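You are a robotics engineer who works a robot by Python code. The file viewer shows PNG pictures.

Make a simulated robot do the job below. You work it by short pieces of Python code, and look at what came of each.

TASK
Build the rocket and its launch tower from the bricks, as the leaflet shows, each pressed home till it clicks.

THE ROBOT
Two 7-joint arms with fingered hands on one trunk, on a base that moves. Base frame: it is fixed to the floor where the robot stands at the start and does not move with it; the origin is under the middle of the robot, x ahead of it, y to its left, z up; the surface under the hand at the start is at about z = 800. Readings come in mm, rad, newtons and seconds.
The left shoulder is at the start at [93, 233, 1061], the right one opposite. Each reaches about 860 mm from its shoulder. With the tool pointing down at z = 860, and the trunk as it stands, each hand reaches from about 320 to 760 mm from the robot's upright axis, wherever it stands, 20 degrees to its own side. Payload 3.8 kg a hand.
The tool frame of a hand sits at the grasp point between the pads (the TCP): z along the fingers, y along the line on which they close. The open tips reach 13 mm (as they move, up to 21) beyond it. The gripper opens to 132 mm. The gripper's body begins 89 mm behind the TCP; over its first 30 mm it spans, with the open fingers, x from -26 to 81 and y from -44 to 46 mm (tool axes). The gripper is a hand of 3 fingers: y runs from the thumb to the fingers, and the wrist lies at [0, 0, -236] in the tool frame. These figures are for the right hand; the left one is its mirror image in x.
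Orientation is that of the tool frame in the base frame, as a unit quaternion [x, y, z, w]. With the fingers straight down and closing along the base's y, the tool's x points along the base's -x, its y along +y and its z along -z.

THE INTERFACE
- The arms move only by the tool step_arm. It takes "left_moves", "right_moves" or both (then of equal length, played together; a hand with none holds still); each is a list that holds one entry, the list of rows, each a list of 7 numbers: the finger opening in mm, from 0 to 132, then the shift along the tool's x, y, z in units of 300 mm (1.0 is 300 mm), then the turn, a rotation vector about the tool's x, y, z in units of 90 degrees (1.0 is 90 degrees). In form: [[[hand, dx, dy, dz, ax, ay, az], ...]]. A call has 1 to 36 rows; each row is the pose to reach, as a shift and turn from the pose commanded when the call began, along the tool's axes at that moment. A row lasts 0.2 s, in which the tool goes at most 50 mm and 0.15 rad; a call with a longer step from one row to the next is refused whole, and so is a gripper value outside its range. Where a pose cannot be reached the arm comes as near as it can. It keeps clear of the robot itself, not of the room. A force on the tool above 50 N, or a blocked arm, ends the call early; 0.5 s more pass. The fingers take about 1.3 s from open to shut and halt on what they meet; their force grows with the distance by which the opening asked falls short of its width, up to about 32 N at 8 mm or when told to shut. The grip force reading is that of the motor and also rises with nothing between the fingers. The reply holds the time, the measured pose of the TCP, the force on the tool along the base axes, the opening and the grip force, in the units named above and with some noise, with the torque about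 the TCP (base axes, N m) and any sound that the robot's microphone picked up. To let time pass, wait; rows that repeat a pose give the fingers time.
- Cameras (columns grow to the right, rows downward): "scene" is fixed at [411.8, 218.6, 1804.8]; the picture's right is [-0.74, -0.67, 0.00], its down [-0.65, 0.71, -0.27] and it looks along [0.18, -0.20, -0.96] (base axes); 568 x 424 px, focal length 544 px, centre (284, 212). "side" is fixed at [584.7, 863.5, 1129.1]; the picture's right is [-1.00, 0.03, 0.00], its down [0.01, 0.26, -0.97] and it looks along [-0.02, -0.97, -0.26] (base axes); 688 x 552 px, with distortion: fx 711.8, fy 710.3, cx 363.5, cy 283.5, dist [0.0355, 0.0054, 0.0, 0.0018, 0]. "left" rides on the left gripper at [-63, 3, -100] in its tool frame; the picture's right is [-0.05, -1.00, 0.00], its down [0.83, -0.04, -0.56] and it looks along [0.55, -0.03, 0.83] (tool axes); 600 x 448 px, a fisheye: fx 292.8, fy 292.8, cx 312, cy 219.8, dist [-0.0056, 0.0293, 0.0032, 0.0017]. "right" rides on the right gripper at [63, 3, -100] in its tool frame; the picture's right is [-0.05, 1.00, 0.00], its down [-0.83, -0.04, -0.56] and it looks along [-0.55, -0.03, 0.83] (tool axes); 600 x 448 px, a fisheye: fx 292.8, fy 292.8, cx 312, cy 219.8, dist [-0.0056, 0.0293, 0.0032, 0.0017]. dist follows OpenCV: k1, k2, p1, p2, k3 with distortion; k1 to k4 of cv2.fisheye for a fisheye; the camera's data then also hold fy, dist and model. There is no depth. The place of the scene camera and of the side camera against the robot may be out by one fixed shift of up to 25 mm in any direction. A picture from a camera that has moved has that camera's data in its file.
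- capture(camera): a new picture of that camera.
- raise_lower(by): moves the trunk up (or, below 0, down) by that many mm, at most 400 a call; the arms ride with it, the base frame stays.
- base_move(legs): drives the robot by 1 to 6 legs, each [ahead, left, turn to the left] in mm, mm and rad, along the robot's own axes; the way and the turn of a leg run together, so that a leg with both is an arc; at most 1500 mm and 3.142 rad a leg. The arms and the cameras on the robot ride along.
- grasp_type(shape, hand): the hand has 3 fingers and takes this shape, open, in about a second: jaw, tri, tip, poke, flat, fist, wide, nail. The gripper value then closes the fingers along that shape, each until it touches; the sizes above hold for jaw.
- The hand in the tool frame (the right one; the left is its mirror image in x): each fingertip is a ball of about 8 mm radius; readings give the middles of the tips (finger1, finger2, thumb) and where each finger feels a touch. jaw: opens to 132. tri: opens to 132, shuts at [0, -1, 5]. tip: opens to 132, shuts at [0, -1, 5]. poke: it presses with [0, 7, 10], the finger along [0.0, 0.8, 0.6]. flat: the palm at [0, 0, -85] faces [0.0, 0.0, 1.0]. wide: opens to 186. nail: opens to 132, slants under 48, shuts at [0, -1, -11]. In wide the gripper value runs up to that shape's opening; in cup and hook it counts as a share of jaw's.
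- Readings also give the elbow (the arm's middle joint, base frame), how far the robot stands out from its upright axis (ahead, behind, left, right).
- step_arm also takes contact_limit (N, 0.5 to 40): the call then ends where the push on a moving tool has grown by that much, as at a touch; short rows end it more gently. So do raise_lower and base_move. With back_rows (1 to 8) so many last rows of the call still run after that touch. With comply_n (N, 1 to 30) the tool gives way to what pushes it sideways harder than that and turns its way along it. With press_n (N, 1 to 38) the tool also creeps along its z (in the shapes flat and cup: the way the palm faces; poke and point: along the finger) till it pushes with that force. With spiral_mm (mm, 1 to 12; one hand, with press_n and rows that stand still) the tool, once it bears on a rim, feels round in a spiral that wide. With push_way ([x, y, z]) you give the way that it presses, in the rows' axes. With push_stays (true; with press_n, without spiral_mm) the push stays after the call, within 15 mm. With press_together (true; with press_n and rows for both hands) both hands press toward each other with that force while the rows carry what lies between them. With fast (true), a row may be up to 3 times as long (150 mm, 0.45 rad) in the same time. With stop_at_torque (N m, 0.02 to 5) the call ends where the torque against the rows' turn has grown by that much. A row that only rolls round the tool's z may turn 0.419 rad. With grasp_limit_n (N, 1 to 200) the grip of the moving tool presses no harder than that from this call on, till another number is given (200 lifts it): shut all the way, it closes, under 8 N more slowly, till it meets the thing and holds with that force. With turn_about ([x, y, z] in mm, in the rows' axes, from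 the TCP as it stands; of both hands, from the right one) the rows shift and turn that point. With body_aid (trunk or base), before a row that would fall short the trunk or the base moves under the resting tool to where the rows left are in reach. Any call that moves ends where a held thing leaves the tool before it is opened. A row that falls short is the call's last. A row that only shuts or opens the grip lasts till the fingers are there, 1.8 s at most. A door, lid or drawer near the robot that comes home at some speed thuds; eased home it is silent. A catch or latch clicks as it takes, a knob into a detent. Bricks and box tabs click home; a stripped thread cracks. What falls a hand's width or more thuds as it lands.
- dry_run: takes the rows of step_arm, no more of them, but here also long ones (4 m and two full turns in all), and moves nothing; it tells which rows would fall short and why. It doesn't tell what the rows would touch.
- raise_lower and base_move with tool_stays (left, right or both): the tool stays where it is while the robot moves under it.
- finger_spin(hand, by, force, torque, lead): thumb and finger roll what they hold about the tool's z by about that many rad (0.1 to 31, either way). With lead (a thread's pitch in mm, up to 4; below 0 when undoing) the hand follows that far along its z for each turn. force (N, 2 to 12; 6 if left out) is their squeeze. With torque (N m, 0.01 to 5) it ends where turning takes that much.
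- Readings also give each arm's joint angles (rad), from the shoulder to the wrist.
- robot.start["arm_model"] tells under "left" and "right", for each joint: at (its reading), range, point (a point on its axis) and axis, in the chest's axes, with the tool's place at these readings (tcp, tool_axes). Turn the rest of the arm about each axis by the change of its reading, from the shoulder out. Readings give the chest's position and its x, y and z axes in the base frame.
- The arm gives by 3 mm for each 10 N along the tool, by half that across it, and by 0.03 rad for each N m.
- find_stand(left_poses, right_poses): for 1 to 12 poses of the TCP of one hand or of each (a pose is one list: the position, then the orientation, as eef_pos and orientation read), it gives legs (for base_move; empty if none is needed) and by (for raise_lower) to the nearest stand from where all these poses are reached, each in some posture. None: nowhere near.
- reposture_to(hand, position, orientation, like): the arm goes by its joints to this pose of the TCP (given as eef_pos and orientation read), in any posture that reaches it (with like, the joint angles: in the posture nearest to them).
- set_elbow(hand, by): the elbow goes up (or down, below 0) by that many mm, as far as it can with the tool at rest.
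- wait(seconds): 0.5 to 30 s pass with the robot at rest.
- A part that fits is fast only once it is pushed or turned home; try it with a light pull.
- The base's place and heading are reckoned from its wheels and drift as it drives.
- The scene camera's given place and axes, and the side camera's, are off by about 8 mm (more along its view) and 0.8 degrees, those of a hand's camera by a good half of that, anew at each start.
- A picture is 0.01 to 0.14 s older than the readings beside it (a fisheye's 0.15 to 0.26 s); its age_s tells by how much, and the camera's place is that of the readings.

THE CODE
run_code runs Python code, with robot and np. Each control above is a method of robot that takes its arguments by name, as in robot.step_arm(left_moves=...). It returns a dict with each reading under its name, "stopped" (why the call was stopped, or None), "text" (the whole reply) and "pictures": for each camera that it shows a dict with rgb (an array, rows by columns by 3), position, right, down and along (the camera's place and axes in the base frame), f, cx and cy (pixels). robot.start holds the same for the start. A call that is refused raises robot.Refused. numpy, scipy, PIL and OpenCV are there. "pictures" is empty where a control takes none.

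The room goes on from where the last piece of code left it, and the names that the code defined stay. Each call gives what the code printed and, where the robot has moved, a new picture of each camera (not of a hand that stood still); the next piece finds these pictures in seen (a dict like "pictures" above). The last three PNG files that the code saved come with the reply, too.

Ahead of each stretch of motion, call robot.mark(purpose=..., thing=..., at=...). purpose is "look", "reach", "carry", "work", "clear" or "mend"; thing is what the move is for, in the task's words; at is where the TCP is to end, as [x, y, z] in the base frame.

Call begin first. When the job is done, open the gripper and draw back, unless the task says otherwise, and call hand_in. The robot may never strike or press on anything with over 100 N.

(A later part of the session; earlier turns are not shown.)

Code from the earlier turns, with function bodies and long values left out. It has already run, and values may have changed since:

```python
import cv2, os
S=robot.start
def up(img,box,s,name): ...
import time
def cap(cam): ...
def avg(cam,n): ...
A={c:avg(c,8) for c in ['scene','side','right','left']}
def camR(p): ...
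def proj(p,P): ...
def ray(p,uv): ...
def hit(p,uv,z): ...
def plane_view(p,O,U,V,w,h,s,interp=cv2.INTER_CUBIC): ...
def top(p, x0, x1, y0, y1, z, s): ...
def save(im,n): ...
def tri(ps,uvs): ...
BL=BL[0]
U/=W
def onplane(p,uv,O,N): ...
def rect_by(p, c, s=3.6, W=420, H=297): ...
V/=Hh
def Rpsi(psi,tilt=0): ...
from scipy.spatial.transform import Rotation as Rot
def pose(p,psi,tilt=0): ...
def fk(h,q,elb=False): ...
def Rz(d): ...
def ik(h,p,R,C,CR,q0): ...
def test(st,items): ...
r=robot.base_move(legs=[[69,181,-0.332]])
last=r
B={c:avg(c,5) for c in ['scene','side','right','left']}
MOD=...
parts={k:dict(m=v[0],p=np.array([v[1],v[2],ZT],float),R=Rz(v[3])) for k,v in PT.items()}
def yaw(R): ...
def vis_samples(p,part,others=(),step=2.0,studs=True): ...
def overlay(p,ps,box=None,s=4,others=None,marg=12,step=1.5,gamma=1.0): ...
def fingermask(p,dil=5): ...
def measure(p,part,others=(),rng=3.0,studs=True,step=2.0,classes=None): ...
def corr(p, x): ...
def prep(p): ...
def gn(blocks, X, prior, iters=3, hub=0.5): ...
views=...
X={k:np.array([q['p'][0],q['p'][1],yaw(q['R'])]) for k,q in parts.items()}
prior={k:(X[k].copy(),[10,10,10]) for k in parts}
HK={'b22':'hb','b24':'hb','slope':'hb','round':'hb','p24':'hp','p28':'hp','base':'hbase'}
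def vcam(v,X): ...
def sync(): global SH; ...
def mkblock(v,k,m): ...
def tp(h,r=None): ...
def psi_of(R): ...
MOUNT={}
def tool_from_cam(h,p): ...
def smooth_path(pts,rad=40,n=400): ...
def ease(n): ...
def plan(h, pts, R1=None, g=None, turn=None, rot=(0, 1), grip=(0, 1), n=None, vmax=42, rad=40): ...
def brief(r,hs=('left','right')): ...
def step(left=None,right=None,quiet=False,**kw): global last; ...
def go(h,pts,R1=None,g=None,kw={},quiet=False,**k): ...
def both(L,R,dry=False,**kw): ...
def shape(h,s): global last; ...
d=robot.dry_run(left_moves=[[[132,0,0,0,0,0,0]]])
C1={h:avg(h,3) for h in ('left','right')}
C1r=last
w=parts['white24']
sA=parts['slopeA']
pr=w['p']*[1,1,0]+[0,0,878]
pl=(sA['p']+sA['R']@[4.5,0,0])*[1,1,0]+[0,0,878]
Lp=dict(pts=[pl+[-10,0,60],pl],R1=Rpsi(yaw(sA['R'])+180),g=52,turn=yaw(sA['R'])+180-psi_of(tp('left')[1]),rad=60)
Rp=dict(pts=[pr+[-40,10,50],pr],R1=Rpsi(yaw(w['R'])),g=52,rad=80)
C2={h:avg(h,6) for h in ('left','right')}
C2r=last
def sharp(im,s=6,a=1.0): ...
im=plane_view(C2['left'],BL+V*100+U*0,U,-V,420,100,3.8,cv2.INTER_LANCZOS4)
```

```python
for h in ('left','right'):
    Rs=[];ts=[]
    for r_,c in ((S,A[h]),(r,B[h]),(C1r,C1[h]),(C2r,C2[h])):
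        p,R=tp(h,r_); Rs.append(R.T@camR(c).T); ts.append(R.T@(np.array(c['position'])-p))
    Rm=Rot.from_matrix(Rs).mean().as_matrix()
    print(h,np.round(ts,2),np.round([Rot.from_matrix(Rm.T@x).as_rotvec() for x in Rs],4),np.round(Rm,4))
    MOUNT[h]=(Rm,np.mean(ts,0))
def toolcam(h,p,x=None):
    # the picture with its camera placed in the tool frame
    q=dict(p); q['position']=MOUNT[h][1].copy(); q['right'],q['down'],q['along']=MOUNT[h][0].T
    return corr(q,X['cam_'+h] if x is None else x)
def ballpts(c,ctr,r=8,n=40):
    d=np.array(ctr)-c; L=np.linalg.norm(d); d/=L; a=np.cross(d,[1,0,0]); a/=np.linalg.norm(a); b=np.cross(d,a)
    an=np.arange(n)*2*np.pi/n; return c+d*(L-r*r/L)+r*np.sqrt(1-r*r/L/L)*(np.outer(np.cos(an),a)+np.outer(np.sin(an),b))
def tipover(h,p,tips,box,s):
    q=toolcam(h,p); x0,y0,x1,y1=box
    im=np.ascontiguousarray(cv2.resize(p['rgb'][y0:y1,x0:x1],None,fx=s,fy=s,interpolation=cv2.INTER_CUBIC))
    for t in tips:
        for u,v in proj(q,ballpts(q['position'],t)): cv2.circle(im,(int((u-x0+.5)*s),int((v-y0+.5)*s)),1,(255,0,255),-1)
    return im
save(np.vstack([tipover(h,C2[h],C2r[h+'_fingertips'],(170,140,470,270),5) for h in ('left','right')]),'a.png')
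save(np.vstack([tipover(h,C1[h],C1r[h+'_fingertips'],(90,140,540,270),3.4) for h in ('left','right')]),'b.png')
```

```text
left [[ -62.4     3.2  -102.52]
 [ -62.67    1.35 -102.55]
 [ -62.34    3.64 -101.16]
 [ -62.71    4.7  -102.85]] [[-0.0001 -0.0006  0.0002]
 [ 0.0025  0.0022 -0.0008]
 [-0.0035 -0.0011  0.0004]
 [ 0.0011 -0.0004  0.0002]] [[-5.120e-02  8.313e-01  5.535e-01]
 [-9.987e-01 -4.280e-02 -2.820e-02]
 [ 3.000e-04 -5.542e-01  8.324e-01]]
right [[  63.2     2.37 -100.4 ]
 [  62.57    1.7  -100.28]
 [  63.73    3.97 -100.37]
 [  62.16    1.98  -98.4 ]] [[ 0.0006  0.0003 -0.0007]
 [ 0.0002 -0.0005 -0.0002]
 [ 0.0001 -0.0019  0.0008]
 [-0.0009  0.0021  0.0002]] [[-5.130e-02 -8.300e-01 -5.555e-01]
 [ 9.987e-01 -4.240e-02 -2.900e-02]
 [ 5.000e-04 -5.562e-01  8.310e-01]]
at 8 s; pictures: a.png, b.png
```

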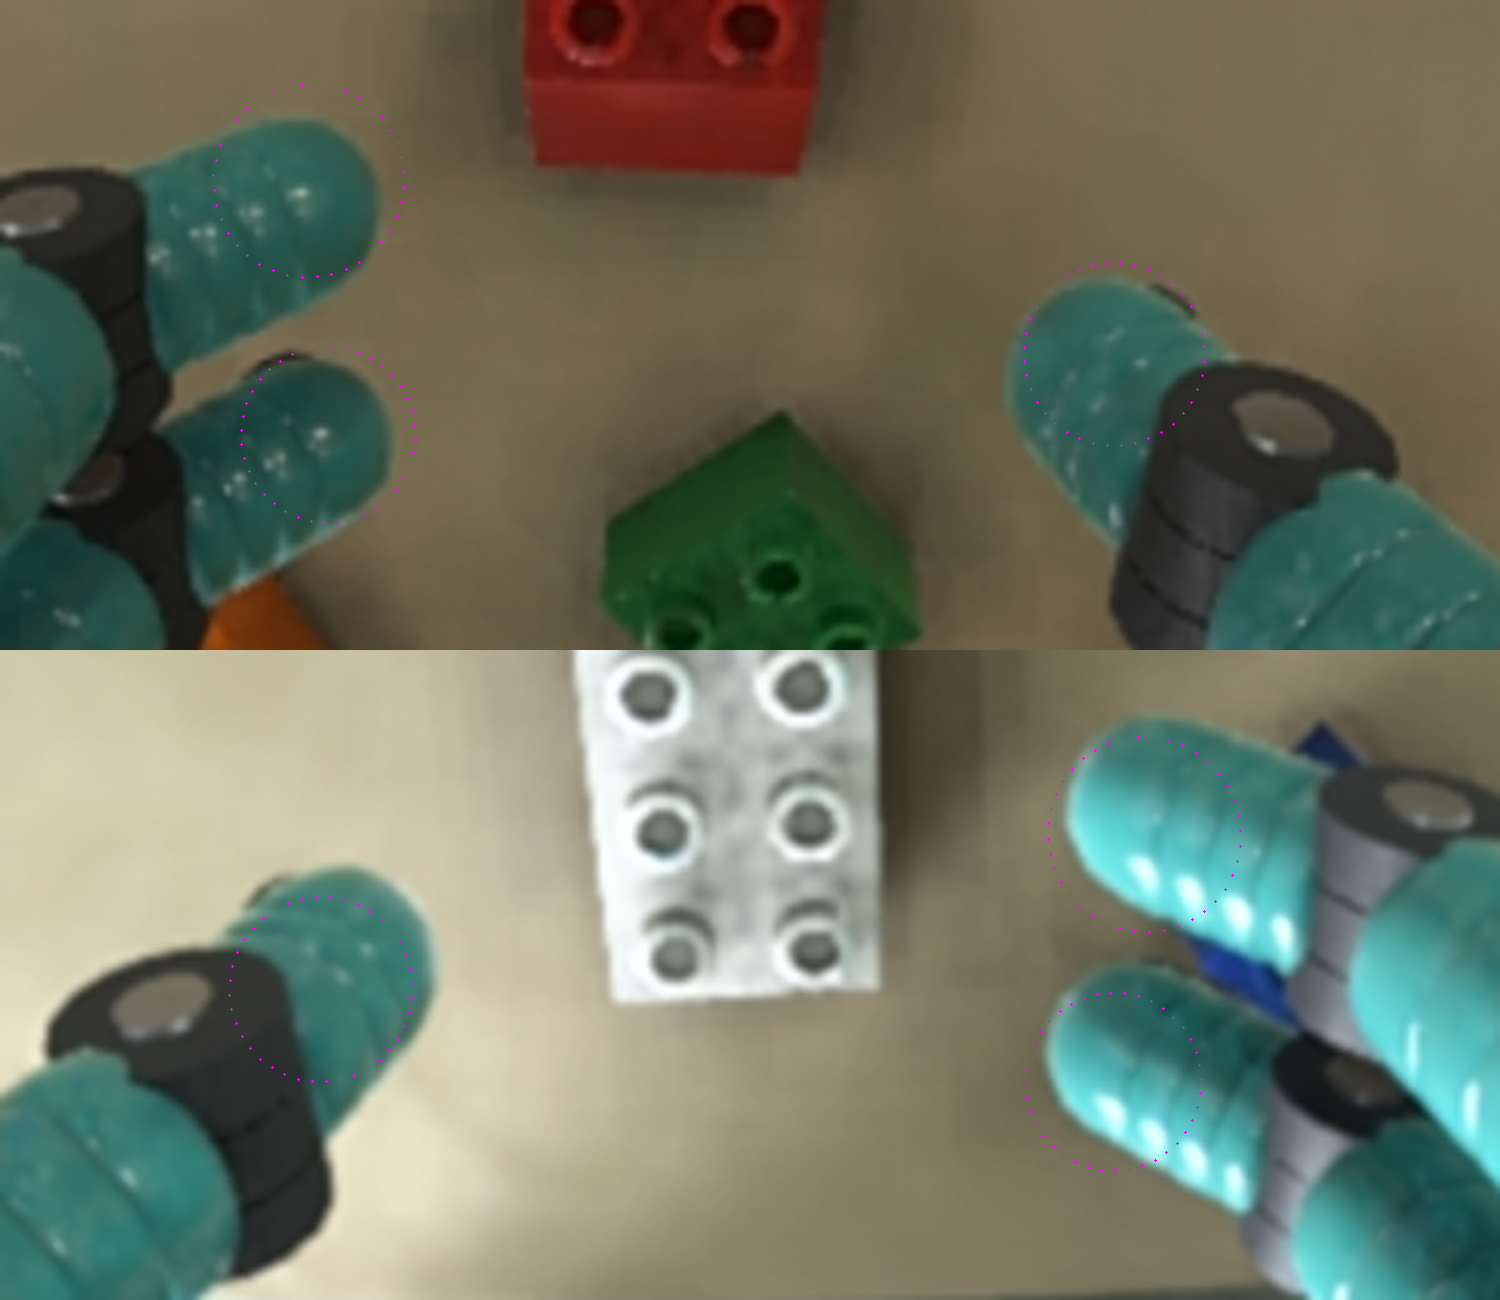

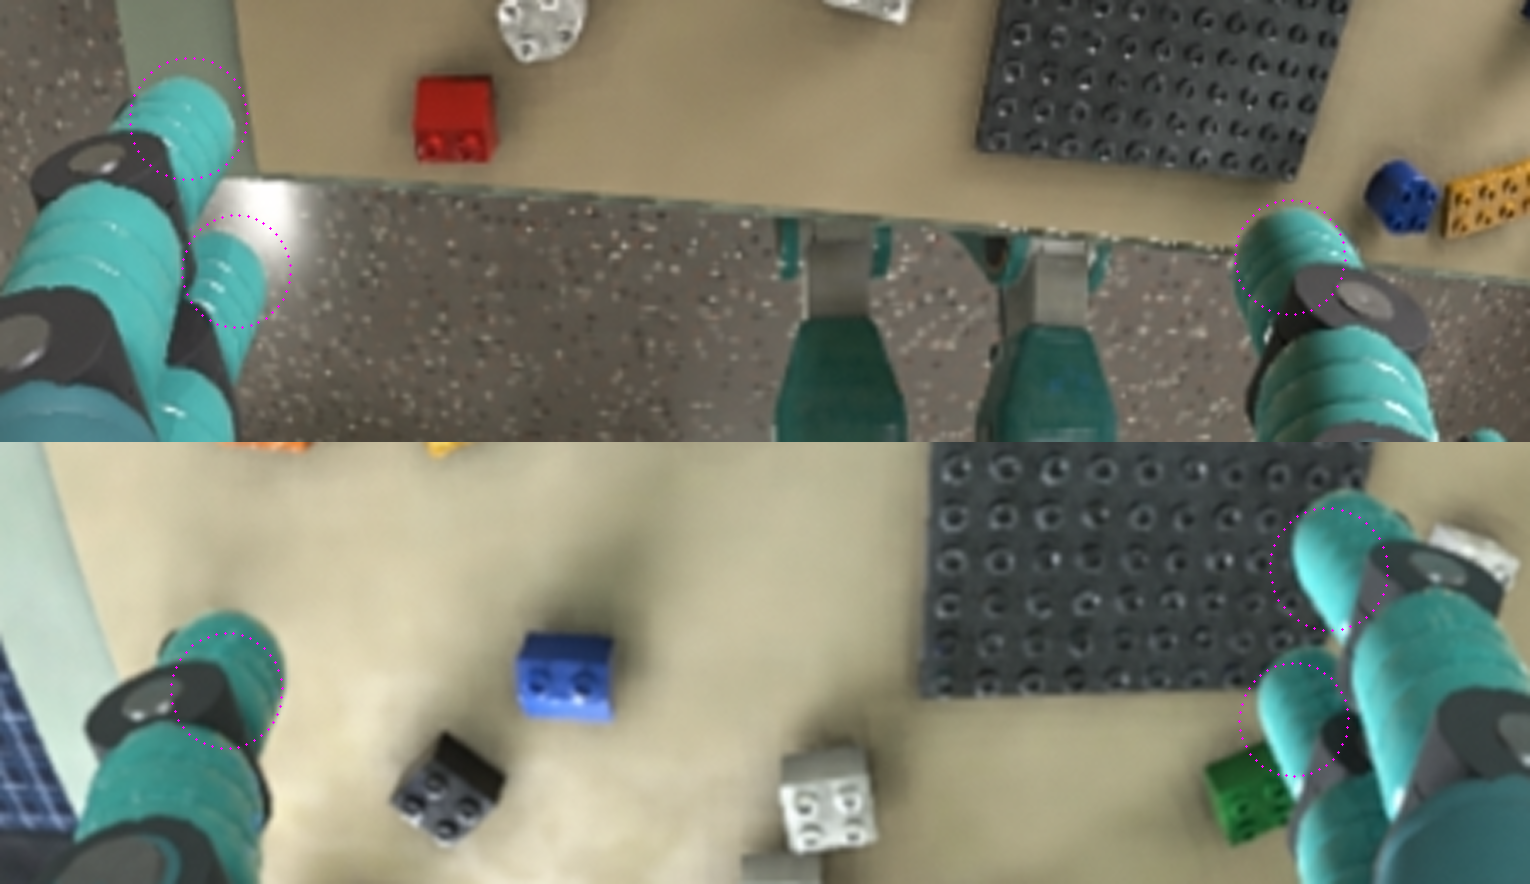

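```python
def tipcircle(h,p,t,big):
    q=toolcam(h,p); c=proj(q,np.array(t,float)); e=proj(q,ballpts(q['position'],t)); rad=np.mean(np.linalg.norm(e-c,axis=1))
    left_side=c[0]<312
    an=np.radians(np.arange(-110,15,6) if big else np.arange(-75,50,6))
    if not left_side: an=np.pi-an
    img=(p['rgbf'] if 'rgbf' in p else p['rgb']).astype(np.float32); tl=(img[...,1]+img[...,2])/2-img[...,0]; tl=np.minimum(tl/(img[...,1]+20),.25)
    d=np.arange(rad-10,rad+10,.2); pts=[]
    for a in an:
        u=c[0]+d*np.cos(a); v=c[1]+d*np.sin(a); pr=map_coordinates(tl,[v,u],order=1)
        g=-np.gradient(gaussian_filter(pr,3)); i=g.argmax()
        if g[i]<.006: continue
        col=np.stack([map_coordinates(img[...,k],[v,u],order=3,prefilter=False) for k in range(3)],1); gg=np.linalg.norm(np.gradient(col,axis=0),axis=1)
        lo=max(0,i-10); j=lo+gg[lo:i+6].argmax(); pts.append((u[j],v[j]))
    return np.array(pts)
TIPS=[]
for h in ('left','right'):
    for C_,r_,big in ((C1,C1r,True),(C2,C2r,False)):
        for i,t in enumerate(r_[h+'_fingertips']):
            pts=tipcircle(h,C_[h],t,big); TIPS.append((h,C_[h],np.array(t),i==2,pts))
X['rf']=np.array([7.7]);X['rt']=np.array([8.2]); prior['rf']=(7.7,[.5]); prior['rt']=(8.2,[.5])
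def tipblock(h,p,t,th,pts):
    def f(X):
        q=toolcam(h,p,X['cam_'+h]); d=ray(q,pts); v=t-q['position']
        return (np.linalg.norm(np.cross(d,v),axis=1)-X['rt' if th else 'rf'][0])*2.3
    return (f,['cam_'+h,'rt' if th else 'rf'],np.ones(len(pts))*.25)
views['C_right']=(prep(C1['right']),views['B_right'][1]); views['C_left']=(prep(C1['left']),views['B_left'][1])
views['D_right']=(prep(C2['right']),['white24','whiteA','black','gray24']); views['D_left']=(prep(C2['left']),['slopeA','greenA','greenB','grayplate','base','blue'])
for v in views:
    if v[2:] in('left','right'): X['n_'+v]=np.zeros(6); prior['n_'+v]=(np.zeros(6),[1,1,1,.002,.002,.002])
for c in ('right','left'): prior['cam_'+c]=(np.zeros(6),[4]*3+[.008]*3)
def vcam(v,X):
    p=views[v][0]
    if 'n_'+v in X: p=corr(p,X['n_'+v])
    p=corr(p,X['cam_'+v[2:]])
    if v in('A_right','A_left'):
        R=Rz(X['drift'][2]); p['position']=R@p['position']+np.r_[X['drift'][:2],0]
        for a in('right','down','along'): p[a]=R@p[a]
    return p
def mkblock2(v,k,m):
    f,ns,w=mkblock(v,k,m); return f,ns+(['n_'+v] if 'n_'+v in X else []),w
SR=4.55; SI=2.9
def BA(rngs,it=2):
    for rng in rngs:
        sync(); blocks=[tipblock(*t) for t in TIPS if len(t[4])>5]
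        for v,(p0,ks) in views.items():
            p=vcam(v,X)
            for k in ks:
                near=[o for o in parts.values() if np.linalg.norm(o['p']-parts[k]['p'])<130]
                m=measure(p,parts[k],near,rng if v[0] in 'CD' else min(rng,2),studs=(rng<=2 and (k!='base' or v[0]=='D') and ('scene' not in v or 'round' in k)),step=3,classes=[0,4] if rng>3 else None)
                if m: blocks.append(mkblock2(v,k,m))
        sd=gn(blocks,X,prior,it,hub=max(.6,rng/3))
        print(rng,np.median(abs(np.concatenate([b[0](X) for b in blocks]))))
    sync(); return sd
t=time.time(); sd=BA((7,5,3,2,1.5)); print(time.time()-t)
for k in X:
    if k not in parts or k in('base','white24','slopeA'): print(k,np.round(X[k],4),np.round(sd[k],4))
print([round(float(np.median(tipblock(*t)[0](X))/2.3),2) for t in TIPS])
save(np.vstack([tipover(h,C2[h],C2r[h+'_fingertips'],(170,140,470,270),5) for h in ('left','right')]),'a.png')
save(overlay(vcam('D_right',X),[parts[k] for k in views['D_right'][1]],[20,0,420,240],3.8),'b.png')
save(overlay(vcam('D_left',X),[parts[k] for k in views['D_left'][1]],[0,0,600,300],2.6),'c.png')
```

```text
7 0.30059149397324225
5 0.28186646722268555
3 0.29578494408584927
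2 0.3819623719805115
1.5 0.33715413780639075
15.754582643508911
base [ 504.8831   43.734  -109.7885] [0.4865 0.5094 0.1401]
slopeA [703.2635 193.8593 -28.6726] [0.564  0.5687 0.8623]
white24 [ 622.5034 -138.2267  -18.5263] [0.599  0.5558 0.299 ]
zt [808.1479] [0.688]
hb [18.8462] [0.1421]
hp [5.9799] [0.1852]
hbase [6.0464] [0.2188]
sh [4.023] [0.1123]
sc [1.] [0.0001]
cam_scene [-7.3591e+00  5.9746e+00  5.5423e+00  6.8000e-03  9.3000e-03 -4.1000e-03] [4.1069e+00 4.9722e+00 1.1210e+00 4.9000e-03 4.0000e-03 1.8000e-03]
cam_side [-6.6978e+00  9.2100e+00  2.3350e-01 -1.1000e-03  4.8000e-03  4.2000e-03] [1.5010e+00 9.0930e-01 1.1491e+00 7.0000e-04 1.7000e-03 9.0000e-04]
cam_right [-1.0303e+00  2.6884e+00  1.7104e+00  1.6000e-03 -5.1000e-03 -6.8000e-03] [0.3735 0.3298 0.4968 0.0019 0.0019 0.0017]
cam_left [ 0.3498 -2.8068  1.9543  0.0047  0.0085 -0.0047] [0.3202 0.3025 0.63   0.0017 0.0016 0.0016]
drift [ 0.1707  1.4012 -0.1573] [0.9191 1.2043 0.0942]
rf [7.6527] [0.2465]
rt [8.4833] [0.226]
n_A_right [ 3.194e-01 -3.046e-01 -4.264e-01  4.000e-04  1.100e-03  7.000e-04] [0.8081 0.795  0.6885 0.0016 0.0016 0.0016]
n_B_right [-5.395e-01 -8.459e-01 -2.105e-01  1.000e-03  6.000e-04 -5.200e-03] [0.6244 0.6435 0.5356 0.0015 0.0015 0.0013]
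n_A_left [ 0.3125 -0.1967 -0.5408  0.0007  0.0011 -0.    ] [0.8133 0.7613 0.6673 0.0016 0.0015 0.0016]
n_B_left [-3.664e-01  1.884e+00  7.655e-01 -2.600e-03  1.000e-03 -2.800e-03] [0.6078 0.6324 0.5753 0.0015 0.0013 0.0012]
n_C_right [ 0.5677  0.5928  0.2162 -0.0008 -0.0009  0.0021] [0.6245 0.6421 0.5336 0.0015 0.0015 0.0013]
n_C_left [-0.4483 -0.4478 -1.3636  0.0014 -0.0017  0.0029] [0.6082 0.6321 0.5741 0.0015 0.0013 0.0012]
n_D_right [-2.9300e-01 -1.1572e+00  1.3287e+00  4.0000e-04 -9.0000e-04  1.5000e-03] [0.5783 0.5701 0.5732 0.0018 0.0017 0.0015]
n_D_left [ 1.600e-02  1.252e+00  6.539e-01 -5.000e-04 -1.000e-04 -1.100e-03] [0.6609 0.6087 0.5874 0.0018 0.0015 0.0013]
[0.28, -0.71, 0.0, -0.24, 0.38, -0.06, -0.32, 0.25, 0.05, 0.59, 0.1, 0.46]
at 8 s; pictures: a.png, b.png, c.png
```

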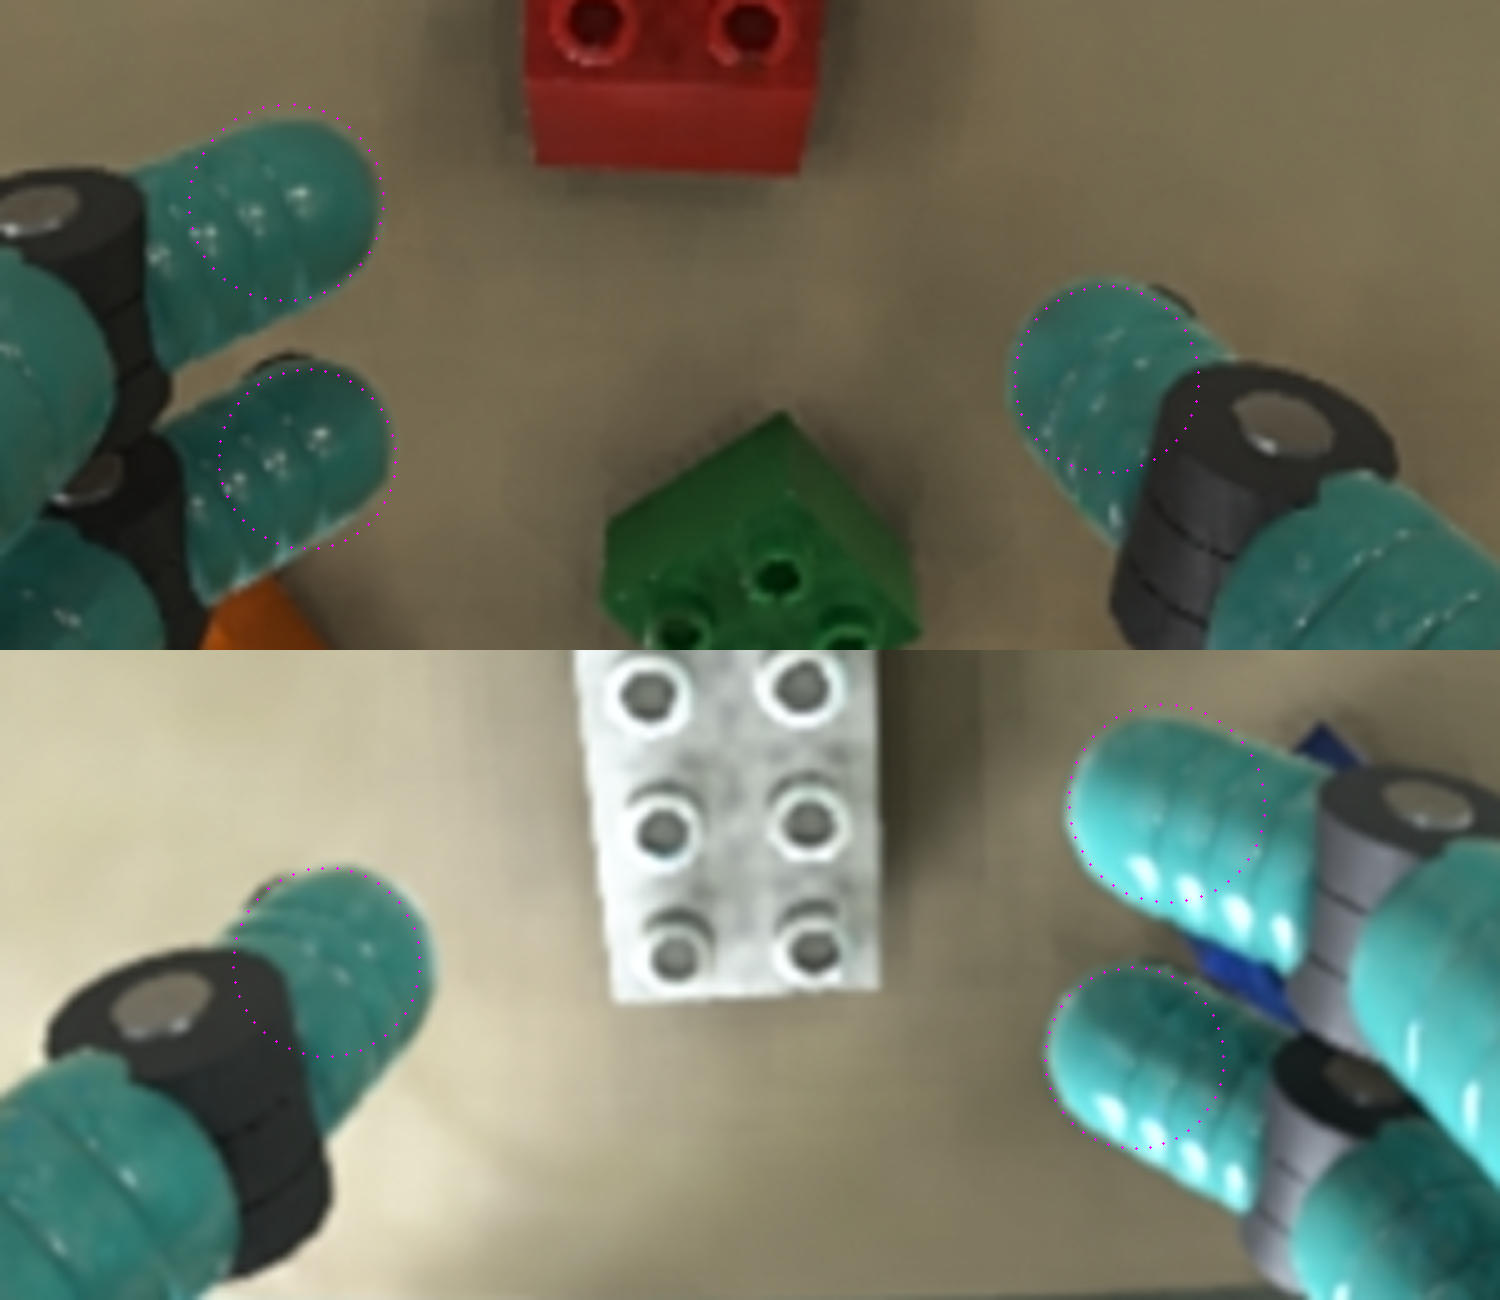

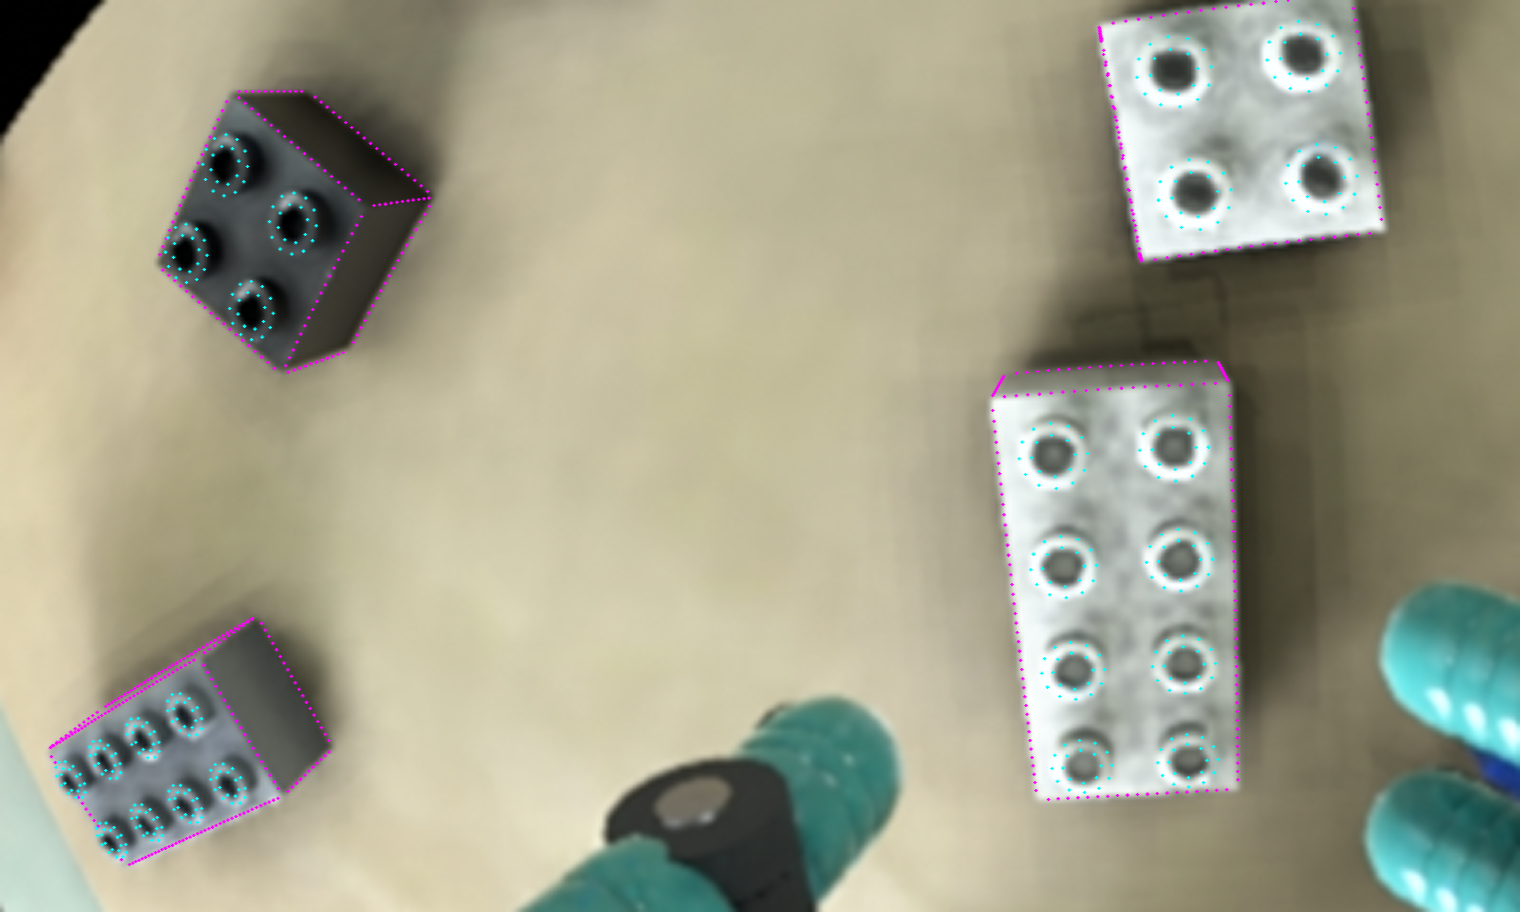

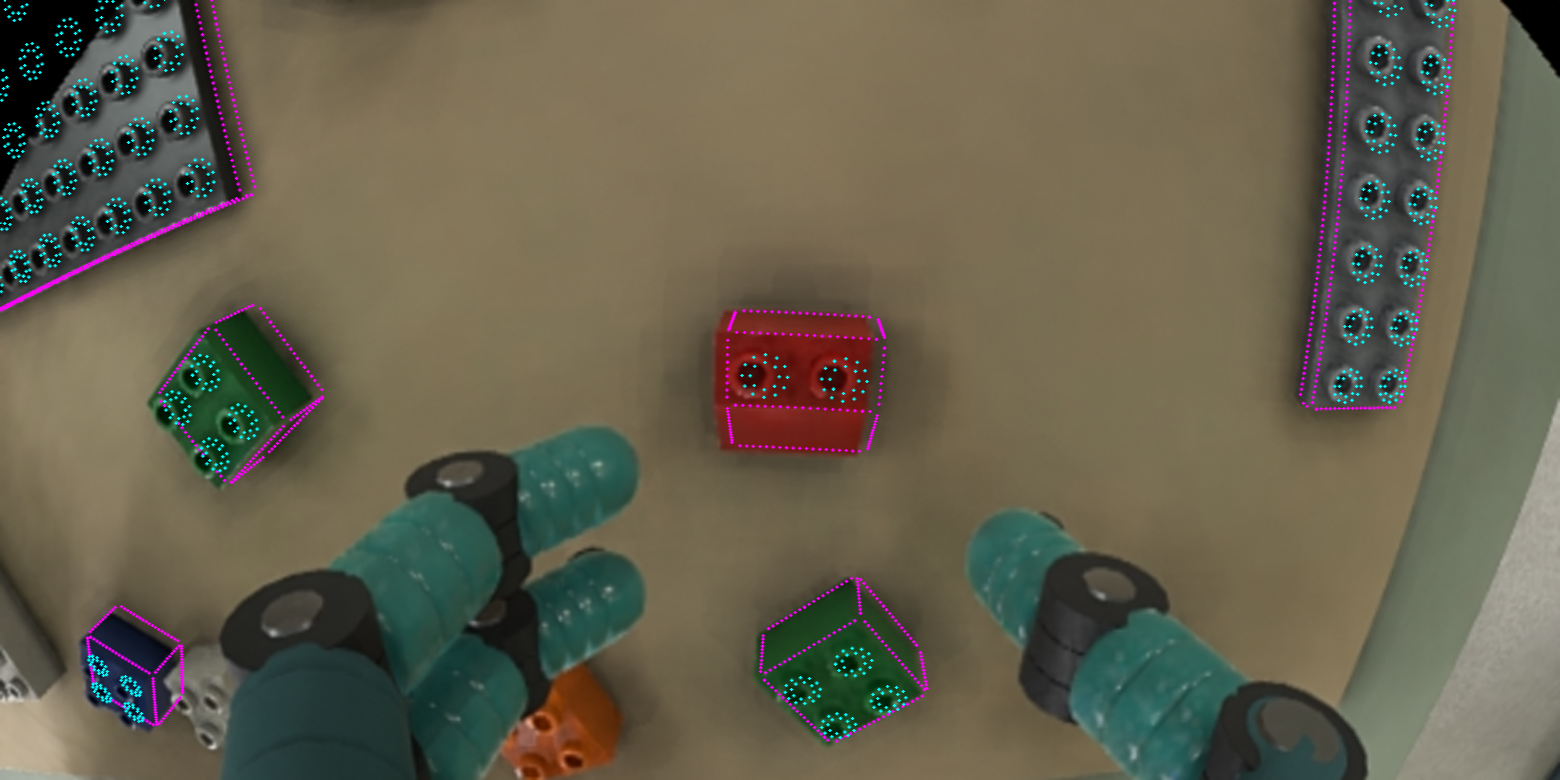

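```python
src4='''
def gradimg(p,sg=1.0):
    k='G%.1f'%sg
    if k not in p:
        f=cv2.GaussianBlur(p['f32'],(0,0),sg); p[k]=(cv2.Sobel(f,cv2.CV_32F,1,0,ksize=1)/2,cv2.Sobel(f,cv2.CV_32F,0,1,ksize=1)/2)
    return p[k]
def coarse(p,ps,others,shifts,sg=1.0,classes=None):
    # best common shift (frame of the parts) of these parts for this picture
    gx,gy=gradimg(p,sg); PW=[];TW=[];KK=[]
    for q in ps:
        P,T,K=vis_samples(p,q,others,2.5,studs=True)
        if q['m']=='base': k=(K!=2)&((K!=3)|(np.arange(len(K))%2==0)); P,T,K=P[k],T[k],K[k]
        PW.append(P@q['R'].T+q['p']); TW.append(T@q['R'].T); KK.append(K)
    PW=np.vstack(PW);TW=np.vstack(TW);KK=np.concatenate(KK)
    uv=proj(p,PW); h,w=gx.shape[:2]; m=fingermask(p)
    ok=(uv[:,0]>8)&(uv[:,0]<w-9)&(uv[:,1]>8)&(uv[:,1]<h-9)
    if classes is not None: ok&=np.isin(KK,classes)
    if m is not None: ok&=(m[np.clip(uv[:,1].round().astype(int),0,h-1),np.clip(uv[:,0].round().astype(int),0,w-1)]==0)&(np.hypot(uv[:,0]-p['cx'],uv[:,1]-p['cy'])<310)
    PW,TW,KK,uv=PW[ok],TW[ok],KK[ok],uv[ok]
    if len(PW)<10: return np.zeros(3),0
    t=proj(p,PW+.2*TW)-uv; t/=np.linalg.norm(t,axis=1,keepdims=True)+1e-9; n=np.stack([-t[:,1],t[:,0]],1).astype(np.float32)
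    J=np.stack([proj(p,PW+e)-uv for e in np.eye(3)],-1)
    Q=(uv[None]+np.einsum('nij,sj->sni',J,shifts)).astype(np.float32)
    a=cv2.remap(gx,Q[...,0],Q[...,1],cv2.INTER_LINEAR); b=cv2.remap(gy,Q[...,0],Q[...,1],cv2.INTER_LINEAR)
    gn_=np.linalg.norm(a*n[None,:,0,None]+b*n[None,:,1,None],axis=2); gt=np.linalg.norm(-a*n[None,:,1,None]+b*n[None,:,0,None],axis=2)
    sc=(np.sqrt(gn_+1)-.5*np.sqrt(gt+1))@np.array([1,.7,.5,.7,.8])[KK]/len(KK)
    return shifts[sc.argmax()],sc.max()
def grid(r,st,rz=0,sz=1):
    a=np.arange(-r,r+1e-6,st); z=np.arange(-rz,rz+1e-6,sz); return np.stack(np.meshgrid(a,a,z),-1).reshape(-1,3)
'''
exec(src4)
p=vcam('D_left',X); s_,sc=coarse(p,[parts[k] for k in views['D_left'][1]],list(parts.values()),grid(6,.5,2,1)); print(s_,sc)
X['n_D_left'][:3]-=camR(p)@s_
def mkblock(v,k,m):
    hk=HK[parts[k]['m']]; h0=X[hk][0]; st=np.isin(m['K'],(2,3)); fr=np.where(st,1,m['P'][:,2]/h0); s0=PITCH
    def f(X):
        P=m['P'].copy(); P[:,2]=fr*X[hk][0]+st*X['sh'][0]; P[:,:2]*=16*X['sc'][0]/s0
        return np.sum((proj(vcam(v,X),P@Rz(X[k][2]).T+[X[k][0],X[k][1],X['zt'][0]])-m['uv'])*m['n'],1)
    return (f,[k,hk,'sh','sc','zt','cam_'+v[2:]]+(['drift'] if v in('A_right','A_left') else []),m['w']*.3)
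prior['sc']=(1.0,[.01])
_sync=sync
def sync():
    global PITCH
    PITCH=16*X['sc'][0]; _sync()
sd=BA((3,2,2,1.5,1.5))
for k in X:
    if k not in parts or k in('base','white24','slopeA'): print(k,np.round(X[k],4).tolist(),np.round(sd[k],4).tolist())
print([round(float(np.median(tipblock(*t)[0](X))/2.3),2) for t in TIPS])
save(overlay(vcam('D_left',X),[parts[k] for k in views['D_left'][1]],[0,0,600,300],2.6),'c.png')
```

```text
[-2.  -2.5  1. ] 1.8236018785328236
3 0.2660219484076565
2 0.3523374893116239
2 0.34625657101363183
1.5 0.3147715308019819
1.5 0.31300594467015996
base [504.8319, 43.0983, -109.8677] [0.4884, 0.511, 0.1386]
slopeA [702.1734, 192.7864, -28.7225] [0.5975, 0.5747, 0.7247]
white24 [621.9474, -138.2093, -18.5337] [0.6162, 0.6386, 0.3004]
zt [809.0406] [0.796]
hb [18.8081] [0.1378]
hp [5.9999] [0.1764]
hbase [6.1417] [0.2073]
sh [4.1032] [0.1046]
sc [0.9953] [0.002]
cam_scene [-9.0918, 6.6757, 8.9217, 0.0078, 0.0116, -0.0043] [4.0724, 4.9294, 1.6062, 0.0048, 0.0039, 0.0019]
cam_side [-6.3717, 8.6837, 5.0289, -0.001, 0.0048, 0.0044] [1.4995, 0.922, 1.6871, 0.0006, 0.0017, 0.0009]
cam_right [-1.1027, 2.6009, 1.9255, 0.0012, -0.0056, -0.0068] [0.3723, 0.3324, 0.4878, 0.0019, 0.0019, 0.0017]
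cam_left [0.43, -2.6959, 3.1804, 0.0058, 0.0098, -0.0025] [0.3057, 0.3009, 0.5857, 0.0016, 0.0015, 0.0016]
drift [0.5655, 1.1226, -0.131] [0.9452, 1.2011, 0.094]
rf [7.8952] [0.2464]
rt [8.4808] [0.2243]
n_A_right [0.5408, -0.2672, -0.3918, 0.0004, 0.0012, 0.001] [0.8305, 0.7958, 0.6908, 0.0016, 0.0016, 0.0016]
n_B_right [-0.4653, -0.5556, -0.0226, 0.0007, 0.0007, -0.0051] [0.6524, 0.6554, 0.5465, 0.0015, 0.0015, 0.0013]
n_A_left [0.5394, -0.1697, -0.4774, 0.0005, 0.0012, -0.0004] [0.8327, 0.7609, 0.6822, 0.0016, 0.0015, 0.0016]
n_B_left [-0.0638, 2.0389, 0.7294, -0.0026, 0.0015, -0.0041] [0.6292, 0.629, 0.584, 0.0015, 0.0013, 0.0012]
n_C_right [0.6843, 0.8833, 0.4121, -0.001, -0.0008, 0.0022] [0.6516, 0.6533, 0.5444, 0.0015, 0.0015, 0.0013]
n_C_left [-0.1113, -0.3666, -1.3577, 0.0013, -0.0012, 0.0017] [0.6289, 0.629, 0.5832, 0.0015, 0.0013, 0.0012]
n_D_right [-0.317, -1.1546, 0.7553, 0.0007, -0.001, 0.0012] [0.6105, 0.5667, 0.618, 0.0018, 0.0017, 0.0015]
n_D_left [0.638, 0.6865, 0.9735, -0.0001, -0.0006, 0.0022] [0.6743, 0.6088, 0.6149, 0.0017, 0.0015, 0.0013]
[0.7, -0.23, 0.05, -0.02, 0.63, -0.13, -0.35, 0.21, 0.02, 0.5, 0.03, 0.38]
at 8 s; pictures: c.png
```

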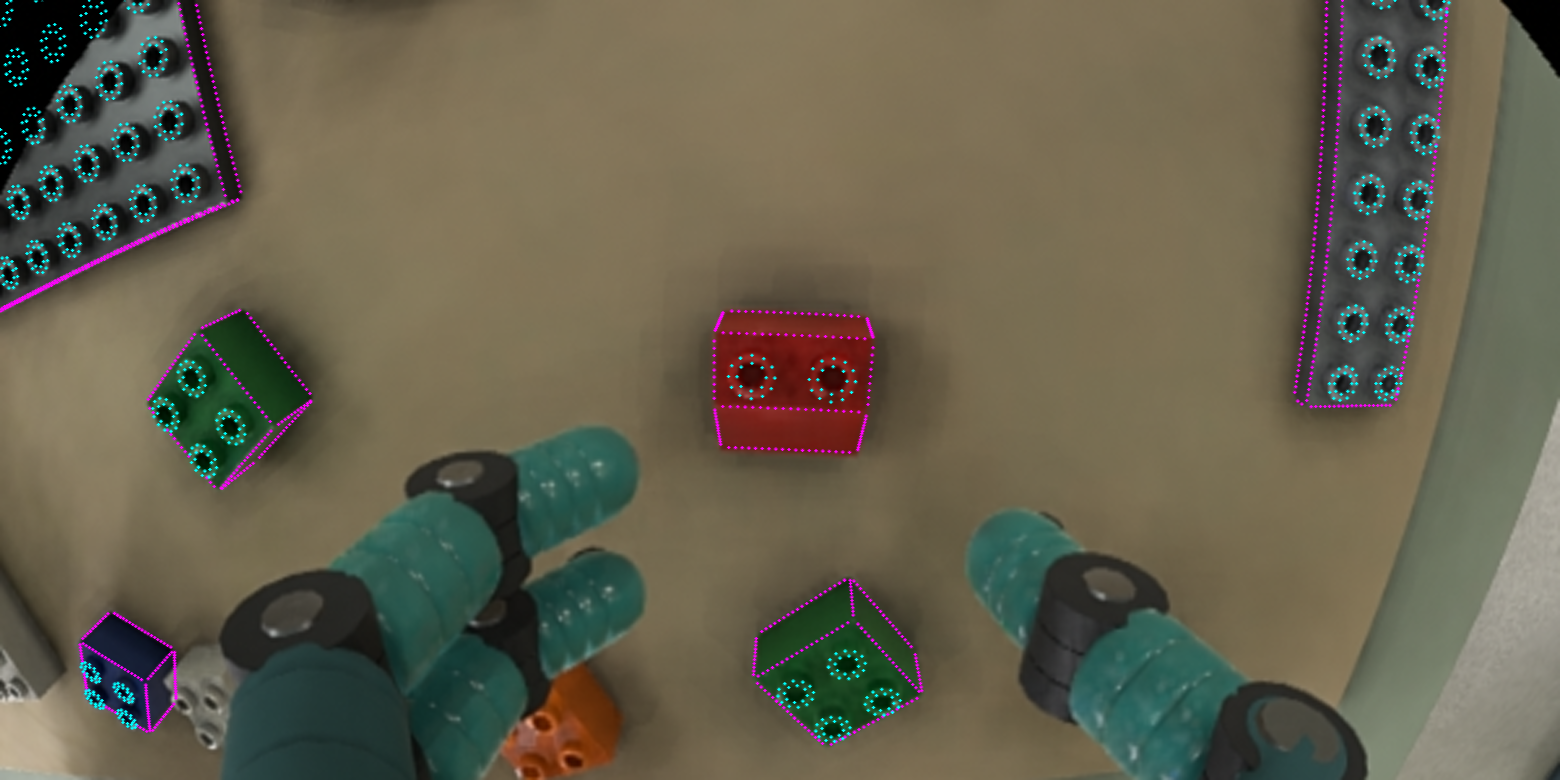

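```python
X['hb'][0]=19.1;X['hp'][0]=6.3;X['hbase'][0]=6.3;X['sh'][0]=4.1; sync(); ZT=float(X['zt'][0]); HB=19.2; HP=6.4
MOD['slope']=Model('slope',2,2,19.1,lip=5.5)
src5='''
EST={}; HELD={'left':None,'right':None}; BUILT={}; VIEWS=[]
def tp(h,r=None):
    if r is None and h in EST and EST[h][0]==last['clock']: return EST[h][1].copy(),EST[h][2].copy()
    r=r or last
    return np.array(r[h+'_eef_pos'],float),Rot.from_quat(r[h+'_orientation']).as_matrix()
def placecam(h,pic,p,R):
    q=toolcam(h,pic); q['position']=p+R@q['position']; q['right'],q['down'],q['along']=(R@camR(q).T).T; return q
def slot(u,v,z,a=0): return np.array([(u-5)*PITCH,(v-4)*PITCH,HP+z]),Rz(a)
def syncbuild():
    b=parts['base']
    for k,(p,R) in BUILT.items(): parts[k]['p']=b['p']+b['R']@p; parts[k]['R']=b['R']@R
def see(h,ks=None,n=2,show=None,srch=5,pic=None,bs=1.0,hs=(2,2,.8,.04,.04,.08),ps=0.6,box=None,rngs=(3,2,1.5,1.2)):
    pic=prep(avg(h,n)) if pic is None else pic
    pa,Ra=tp(h,last); pb,Rb=tool_from_cam(h,pic); p0=(pa+pb)/2; R0=Rot.from_matrix([Ra,Rb]).mean().as_matrix()
    held=HELD[h]; other=HELD['left' if h=='right' else 'right']
    skip=[x[0] for x in (held,other) if x]
    cam=placecam(h,pic,p0,R0)
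    def inview(k):
        uv=proj(cam,parts[k]['p']+[0,0,10]); return np.linalg.norm(parts[k]['p']-cam['position'])<330 and -20<uv[0]<620 and -20<uv[1]<400
    loose=[k for k in parts if k not in BUILT and k not in skip and k!='base' and inview(k)] if ks is None else [k for k in ks if k!='base']
    grp=(['base']+list(BUILT)) if (inview('base') if ks is None else 'base' in ks) else []
    Y={'T':np.zeros(6)}; pr={'T':(np.zeros(6),[.8,.8,.8,.0015,.0015,.0015])}
    for k in loose+grp[:1]:
        q=parts[k]; Y[k]=np.array([q['p'][0],q['p'][1],yaw(q['R'])]); pr[k]=(Y[k].copy(),[bs,bs,bs*.7] if k=='base' else [ps,ps,3])
    if held: Y['held']=np.zeros(6); pr['held']=(np.zeros(6),list(hs))
    def tool(Y): return p0+Y['T'][:3],Rot.from_rotvec(Y['T'][3:]).as_matrix()@R0
    def inhand(Y):
        Rd=Rot.from_rotvec(Y['held'][3:]).as_matrix(); c=np.array([0,0,5.]); return c+Rd@(held[1]-c)+Y['held'][:3],Rd@held[2]
    def wpose(k,Y):
        if held and k==held[0]:
            p,R=tool(Y); a,b=inhand(Y); return p+R@a,R@b
        if k in BUILT:
            R=Rz(Y['base'][2]); return np.array([Y['base'][0],Y['base'][1],ZT])+R@BUILT[k][0],R@BUILT[k][1]
        return np.array([Y[k][0],Y[k][1],ZT]),Rz(Y[k][2])
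    al=loose+grp+([held[0]] if held else [])
    def upd():
        for k in al: parts[k]['p'],parts[k]['R']=wpose(k,Y)
        return placecam(h,pic,*tool(Y))
    cam=upd(); oth=[parts[k] for k in parts if not(other and k==other[0])]
    def near(k): return [o for o in oth if np.linalg.norm((o['p']-parts[k]['p'])[:2])<(170 if k=='base' else 130)]
    if held:
        s_,_=coarse(cam,[parts[held[0]]],[],grid(3.5,.35)); Y['held'][:3]+=R0.T@s_; cam=upd()
    if loose+grp:
        s_,_=coarse(cam,[parts[k] for k in loose+grp],[parts[k] for k in al],grid(srch,.6,2,1)); Y['T'][:3]-=s_; cam=upd()
    def blk(k,m):
        if held and k==held[0]:
            tc=toolcam(h,pic)
            def f(Y):
                a,b=inhand(Y); return np.sum((proj(tc,m['P']@b.T+a)-m['uv'])*m['n'],1)
            return f,['held'],m['w']*.6
        def f(Y):
            a,b=wpose(k,Y); return np.sum((proj(placecam(h,pic,*tool(Y)),m['P']@b.T+a)-m['uv'])*m['n'],1)
        return f,['T','base' if k in BUILT else k],m['w']*.6
    for rng in rngs:
        blocks=[];ms={}
        for k in al:
            d=np.linalg.norm(parts[k]['p']-cam['position'])
            m=measure(cam,parts[k],near(k),rng,studs=(rng<=2 and d<260),step=2)
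            if m: blocks.append(blk(k,m)); ms[k]=m
        sd=gn(blocks,Y,pr,2,hub=max(.5,rng/3)); cam=upd()
    p,R=tool(Y); EST[h]=(last['clock'],p,R)
    o=f"see {h}: tool {np.round(p,1)} psi {psi_of(R):.2f} lean {np.round(R[:2,2],4)} vs reading {np.round(Y['T'][:3],1)} res {np.median(abs(np.concatenate([b[0](Y) for b in blocks]))):.2f}"
    if grp: o+=f"\\n  base {np.round(Y['base'],2)} moved {np.round(Y['base']-pr['base'][0],2)}"
    big={k:np.round(Y[k]-pr[k][0],1).tolist() for k in loose if np.abs((Y[k]-pr[k][0])*[1,1,.5]).max()>.8}
    if big: o+=f"\\n  shifted {big}"
    if held:
        a,b=inhand(Y); HELD[h]=(held[0],a,b); o+=f"\\n  held {held[0]} at {np.round(a,2)} change {np.round(Y['held'][:3],2)} {np.round(np.degrees(Y['held'][3:]),2)} sd {np.round(sd['held'][:3],2)} {np.round(np.degrees(sd['held'][3:]),2)} up-in-world {np.round((R@b)[:2,2],3)}"
    print(o); VIEWS.append(dict(h=h,pic=pic,p0=p0,R0=R0,p=p,R=R,ms=ms,poses={k:(parts[k]['p'].copy(),parts[k]['R'].copy()) for k in al},held=HELD[h],tips=last[h+'_fingertips'],cam=cam))
    if show: save(overlay(cam,[parts[k] for k in al],box or [150,20,470,280],1400,others=[parts[k] for k in al],gamma=.75),show)
    return cam
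def grasp_pose(k,psi_near,off=0.,hh=14.,tilt=0,sym=90):
    q=parts[k]; a=yaw(q['R']); psi=a+sym*np.round((psi_near-a)/sym); R=Rpsi(psi,tilt)
    return q['p']+q['R']@[off,0,hh]-R@[0,-.4,5.],R
def grab(h,k,p,R,g_pre=45,g=18,**kw):
    rows=plan(h,[p+[0,0,18],p],R,g_pre,rot=(0,.6),vmax=22,rad=12); rows.append([g]+rows[-1][1:])
    step(**{h:rows},**kw)
    q=parts[k]; HELD[h]=(k,R.T@(q['p']-p),R.T@q['R'])
'''
exec(src5)
see('right',pic=C2['right'])
p,R=grasp_pose('white24',-19,sym=180); print(p,psi_of(R))
robot.mark(purpose="reach",thing="white 2x4 brick",at=[float(v) for v in p])
grab('right','white24',p,R)
see('right',show='a.png')
```

```text
see right: tool [ 622.6 -137.3  877.4] psi -19.63 lean [0.0007 0.0003] vs reading [-0.1 -0.4 -1.7] res 0.26
[ 622.30046588 -137.82231668  828.04058565] -18.479170887699798
right p=[ 621.9 -138.3  828.9] psi=-18.2 z=[0. 0.] F=[0.2, 0.2, 0.9] M=[0.01, 0.02, -0.05] gap=16.5 grip=0.0 tips=[[11.4, 16.5, 5.0], [-12.4, 17.3, 5.1], [0.5, -17.3, 3.6]] q=[1.929, 0.857, -1.234, 1.384, 1.567, -1.597, -0.63]
clock: 10.9
right joints allow a turn about the tool's z of: [3.491, -2.269]
stopped in row 5 (right hand): the held thing left the tool; the commanded pose is now the measured one
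see right: tool [ 621.7 -138.   829.2] psi -18.30 lean [0.0004 0.0005] vs reading [ 0.3 -0.1  0.3] res 0.30
  held white24 at [ 1.   -4.2  19.01] change [ 1.01 -3.85  0.01] [-0.2  -0.02 -1.11] sd [1.08 0.28 0.76] [2.24 2.1  0.76] up-in-world [-0.002 -0.004]
at 11 s; pictures: scene, right, side, a.png
```

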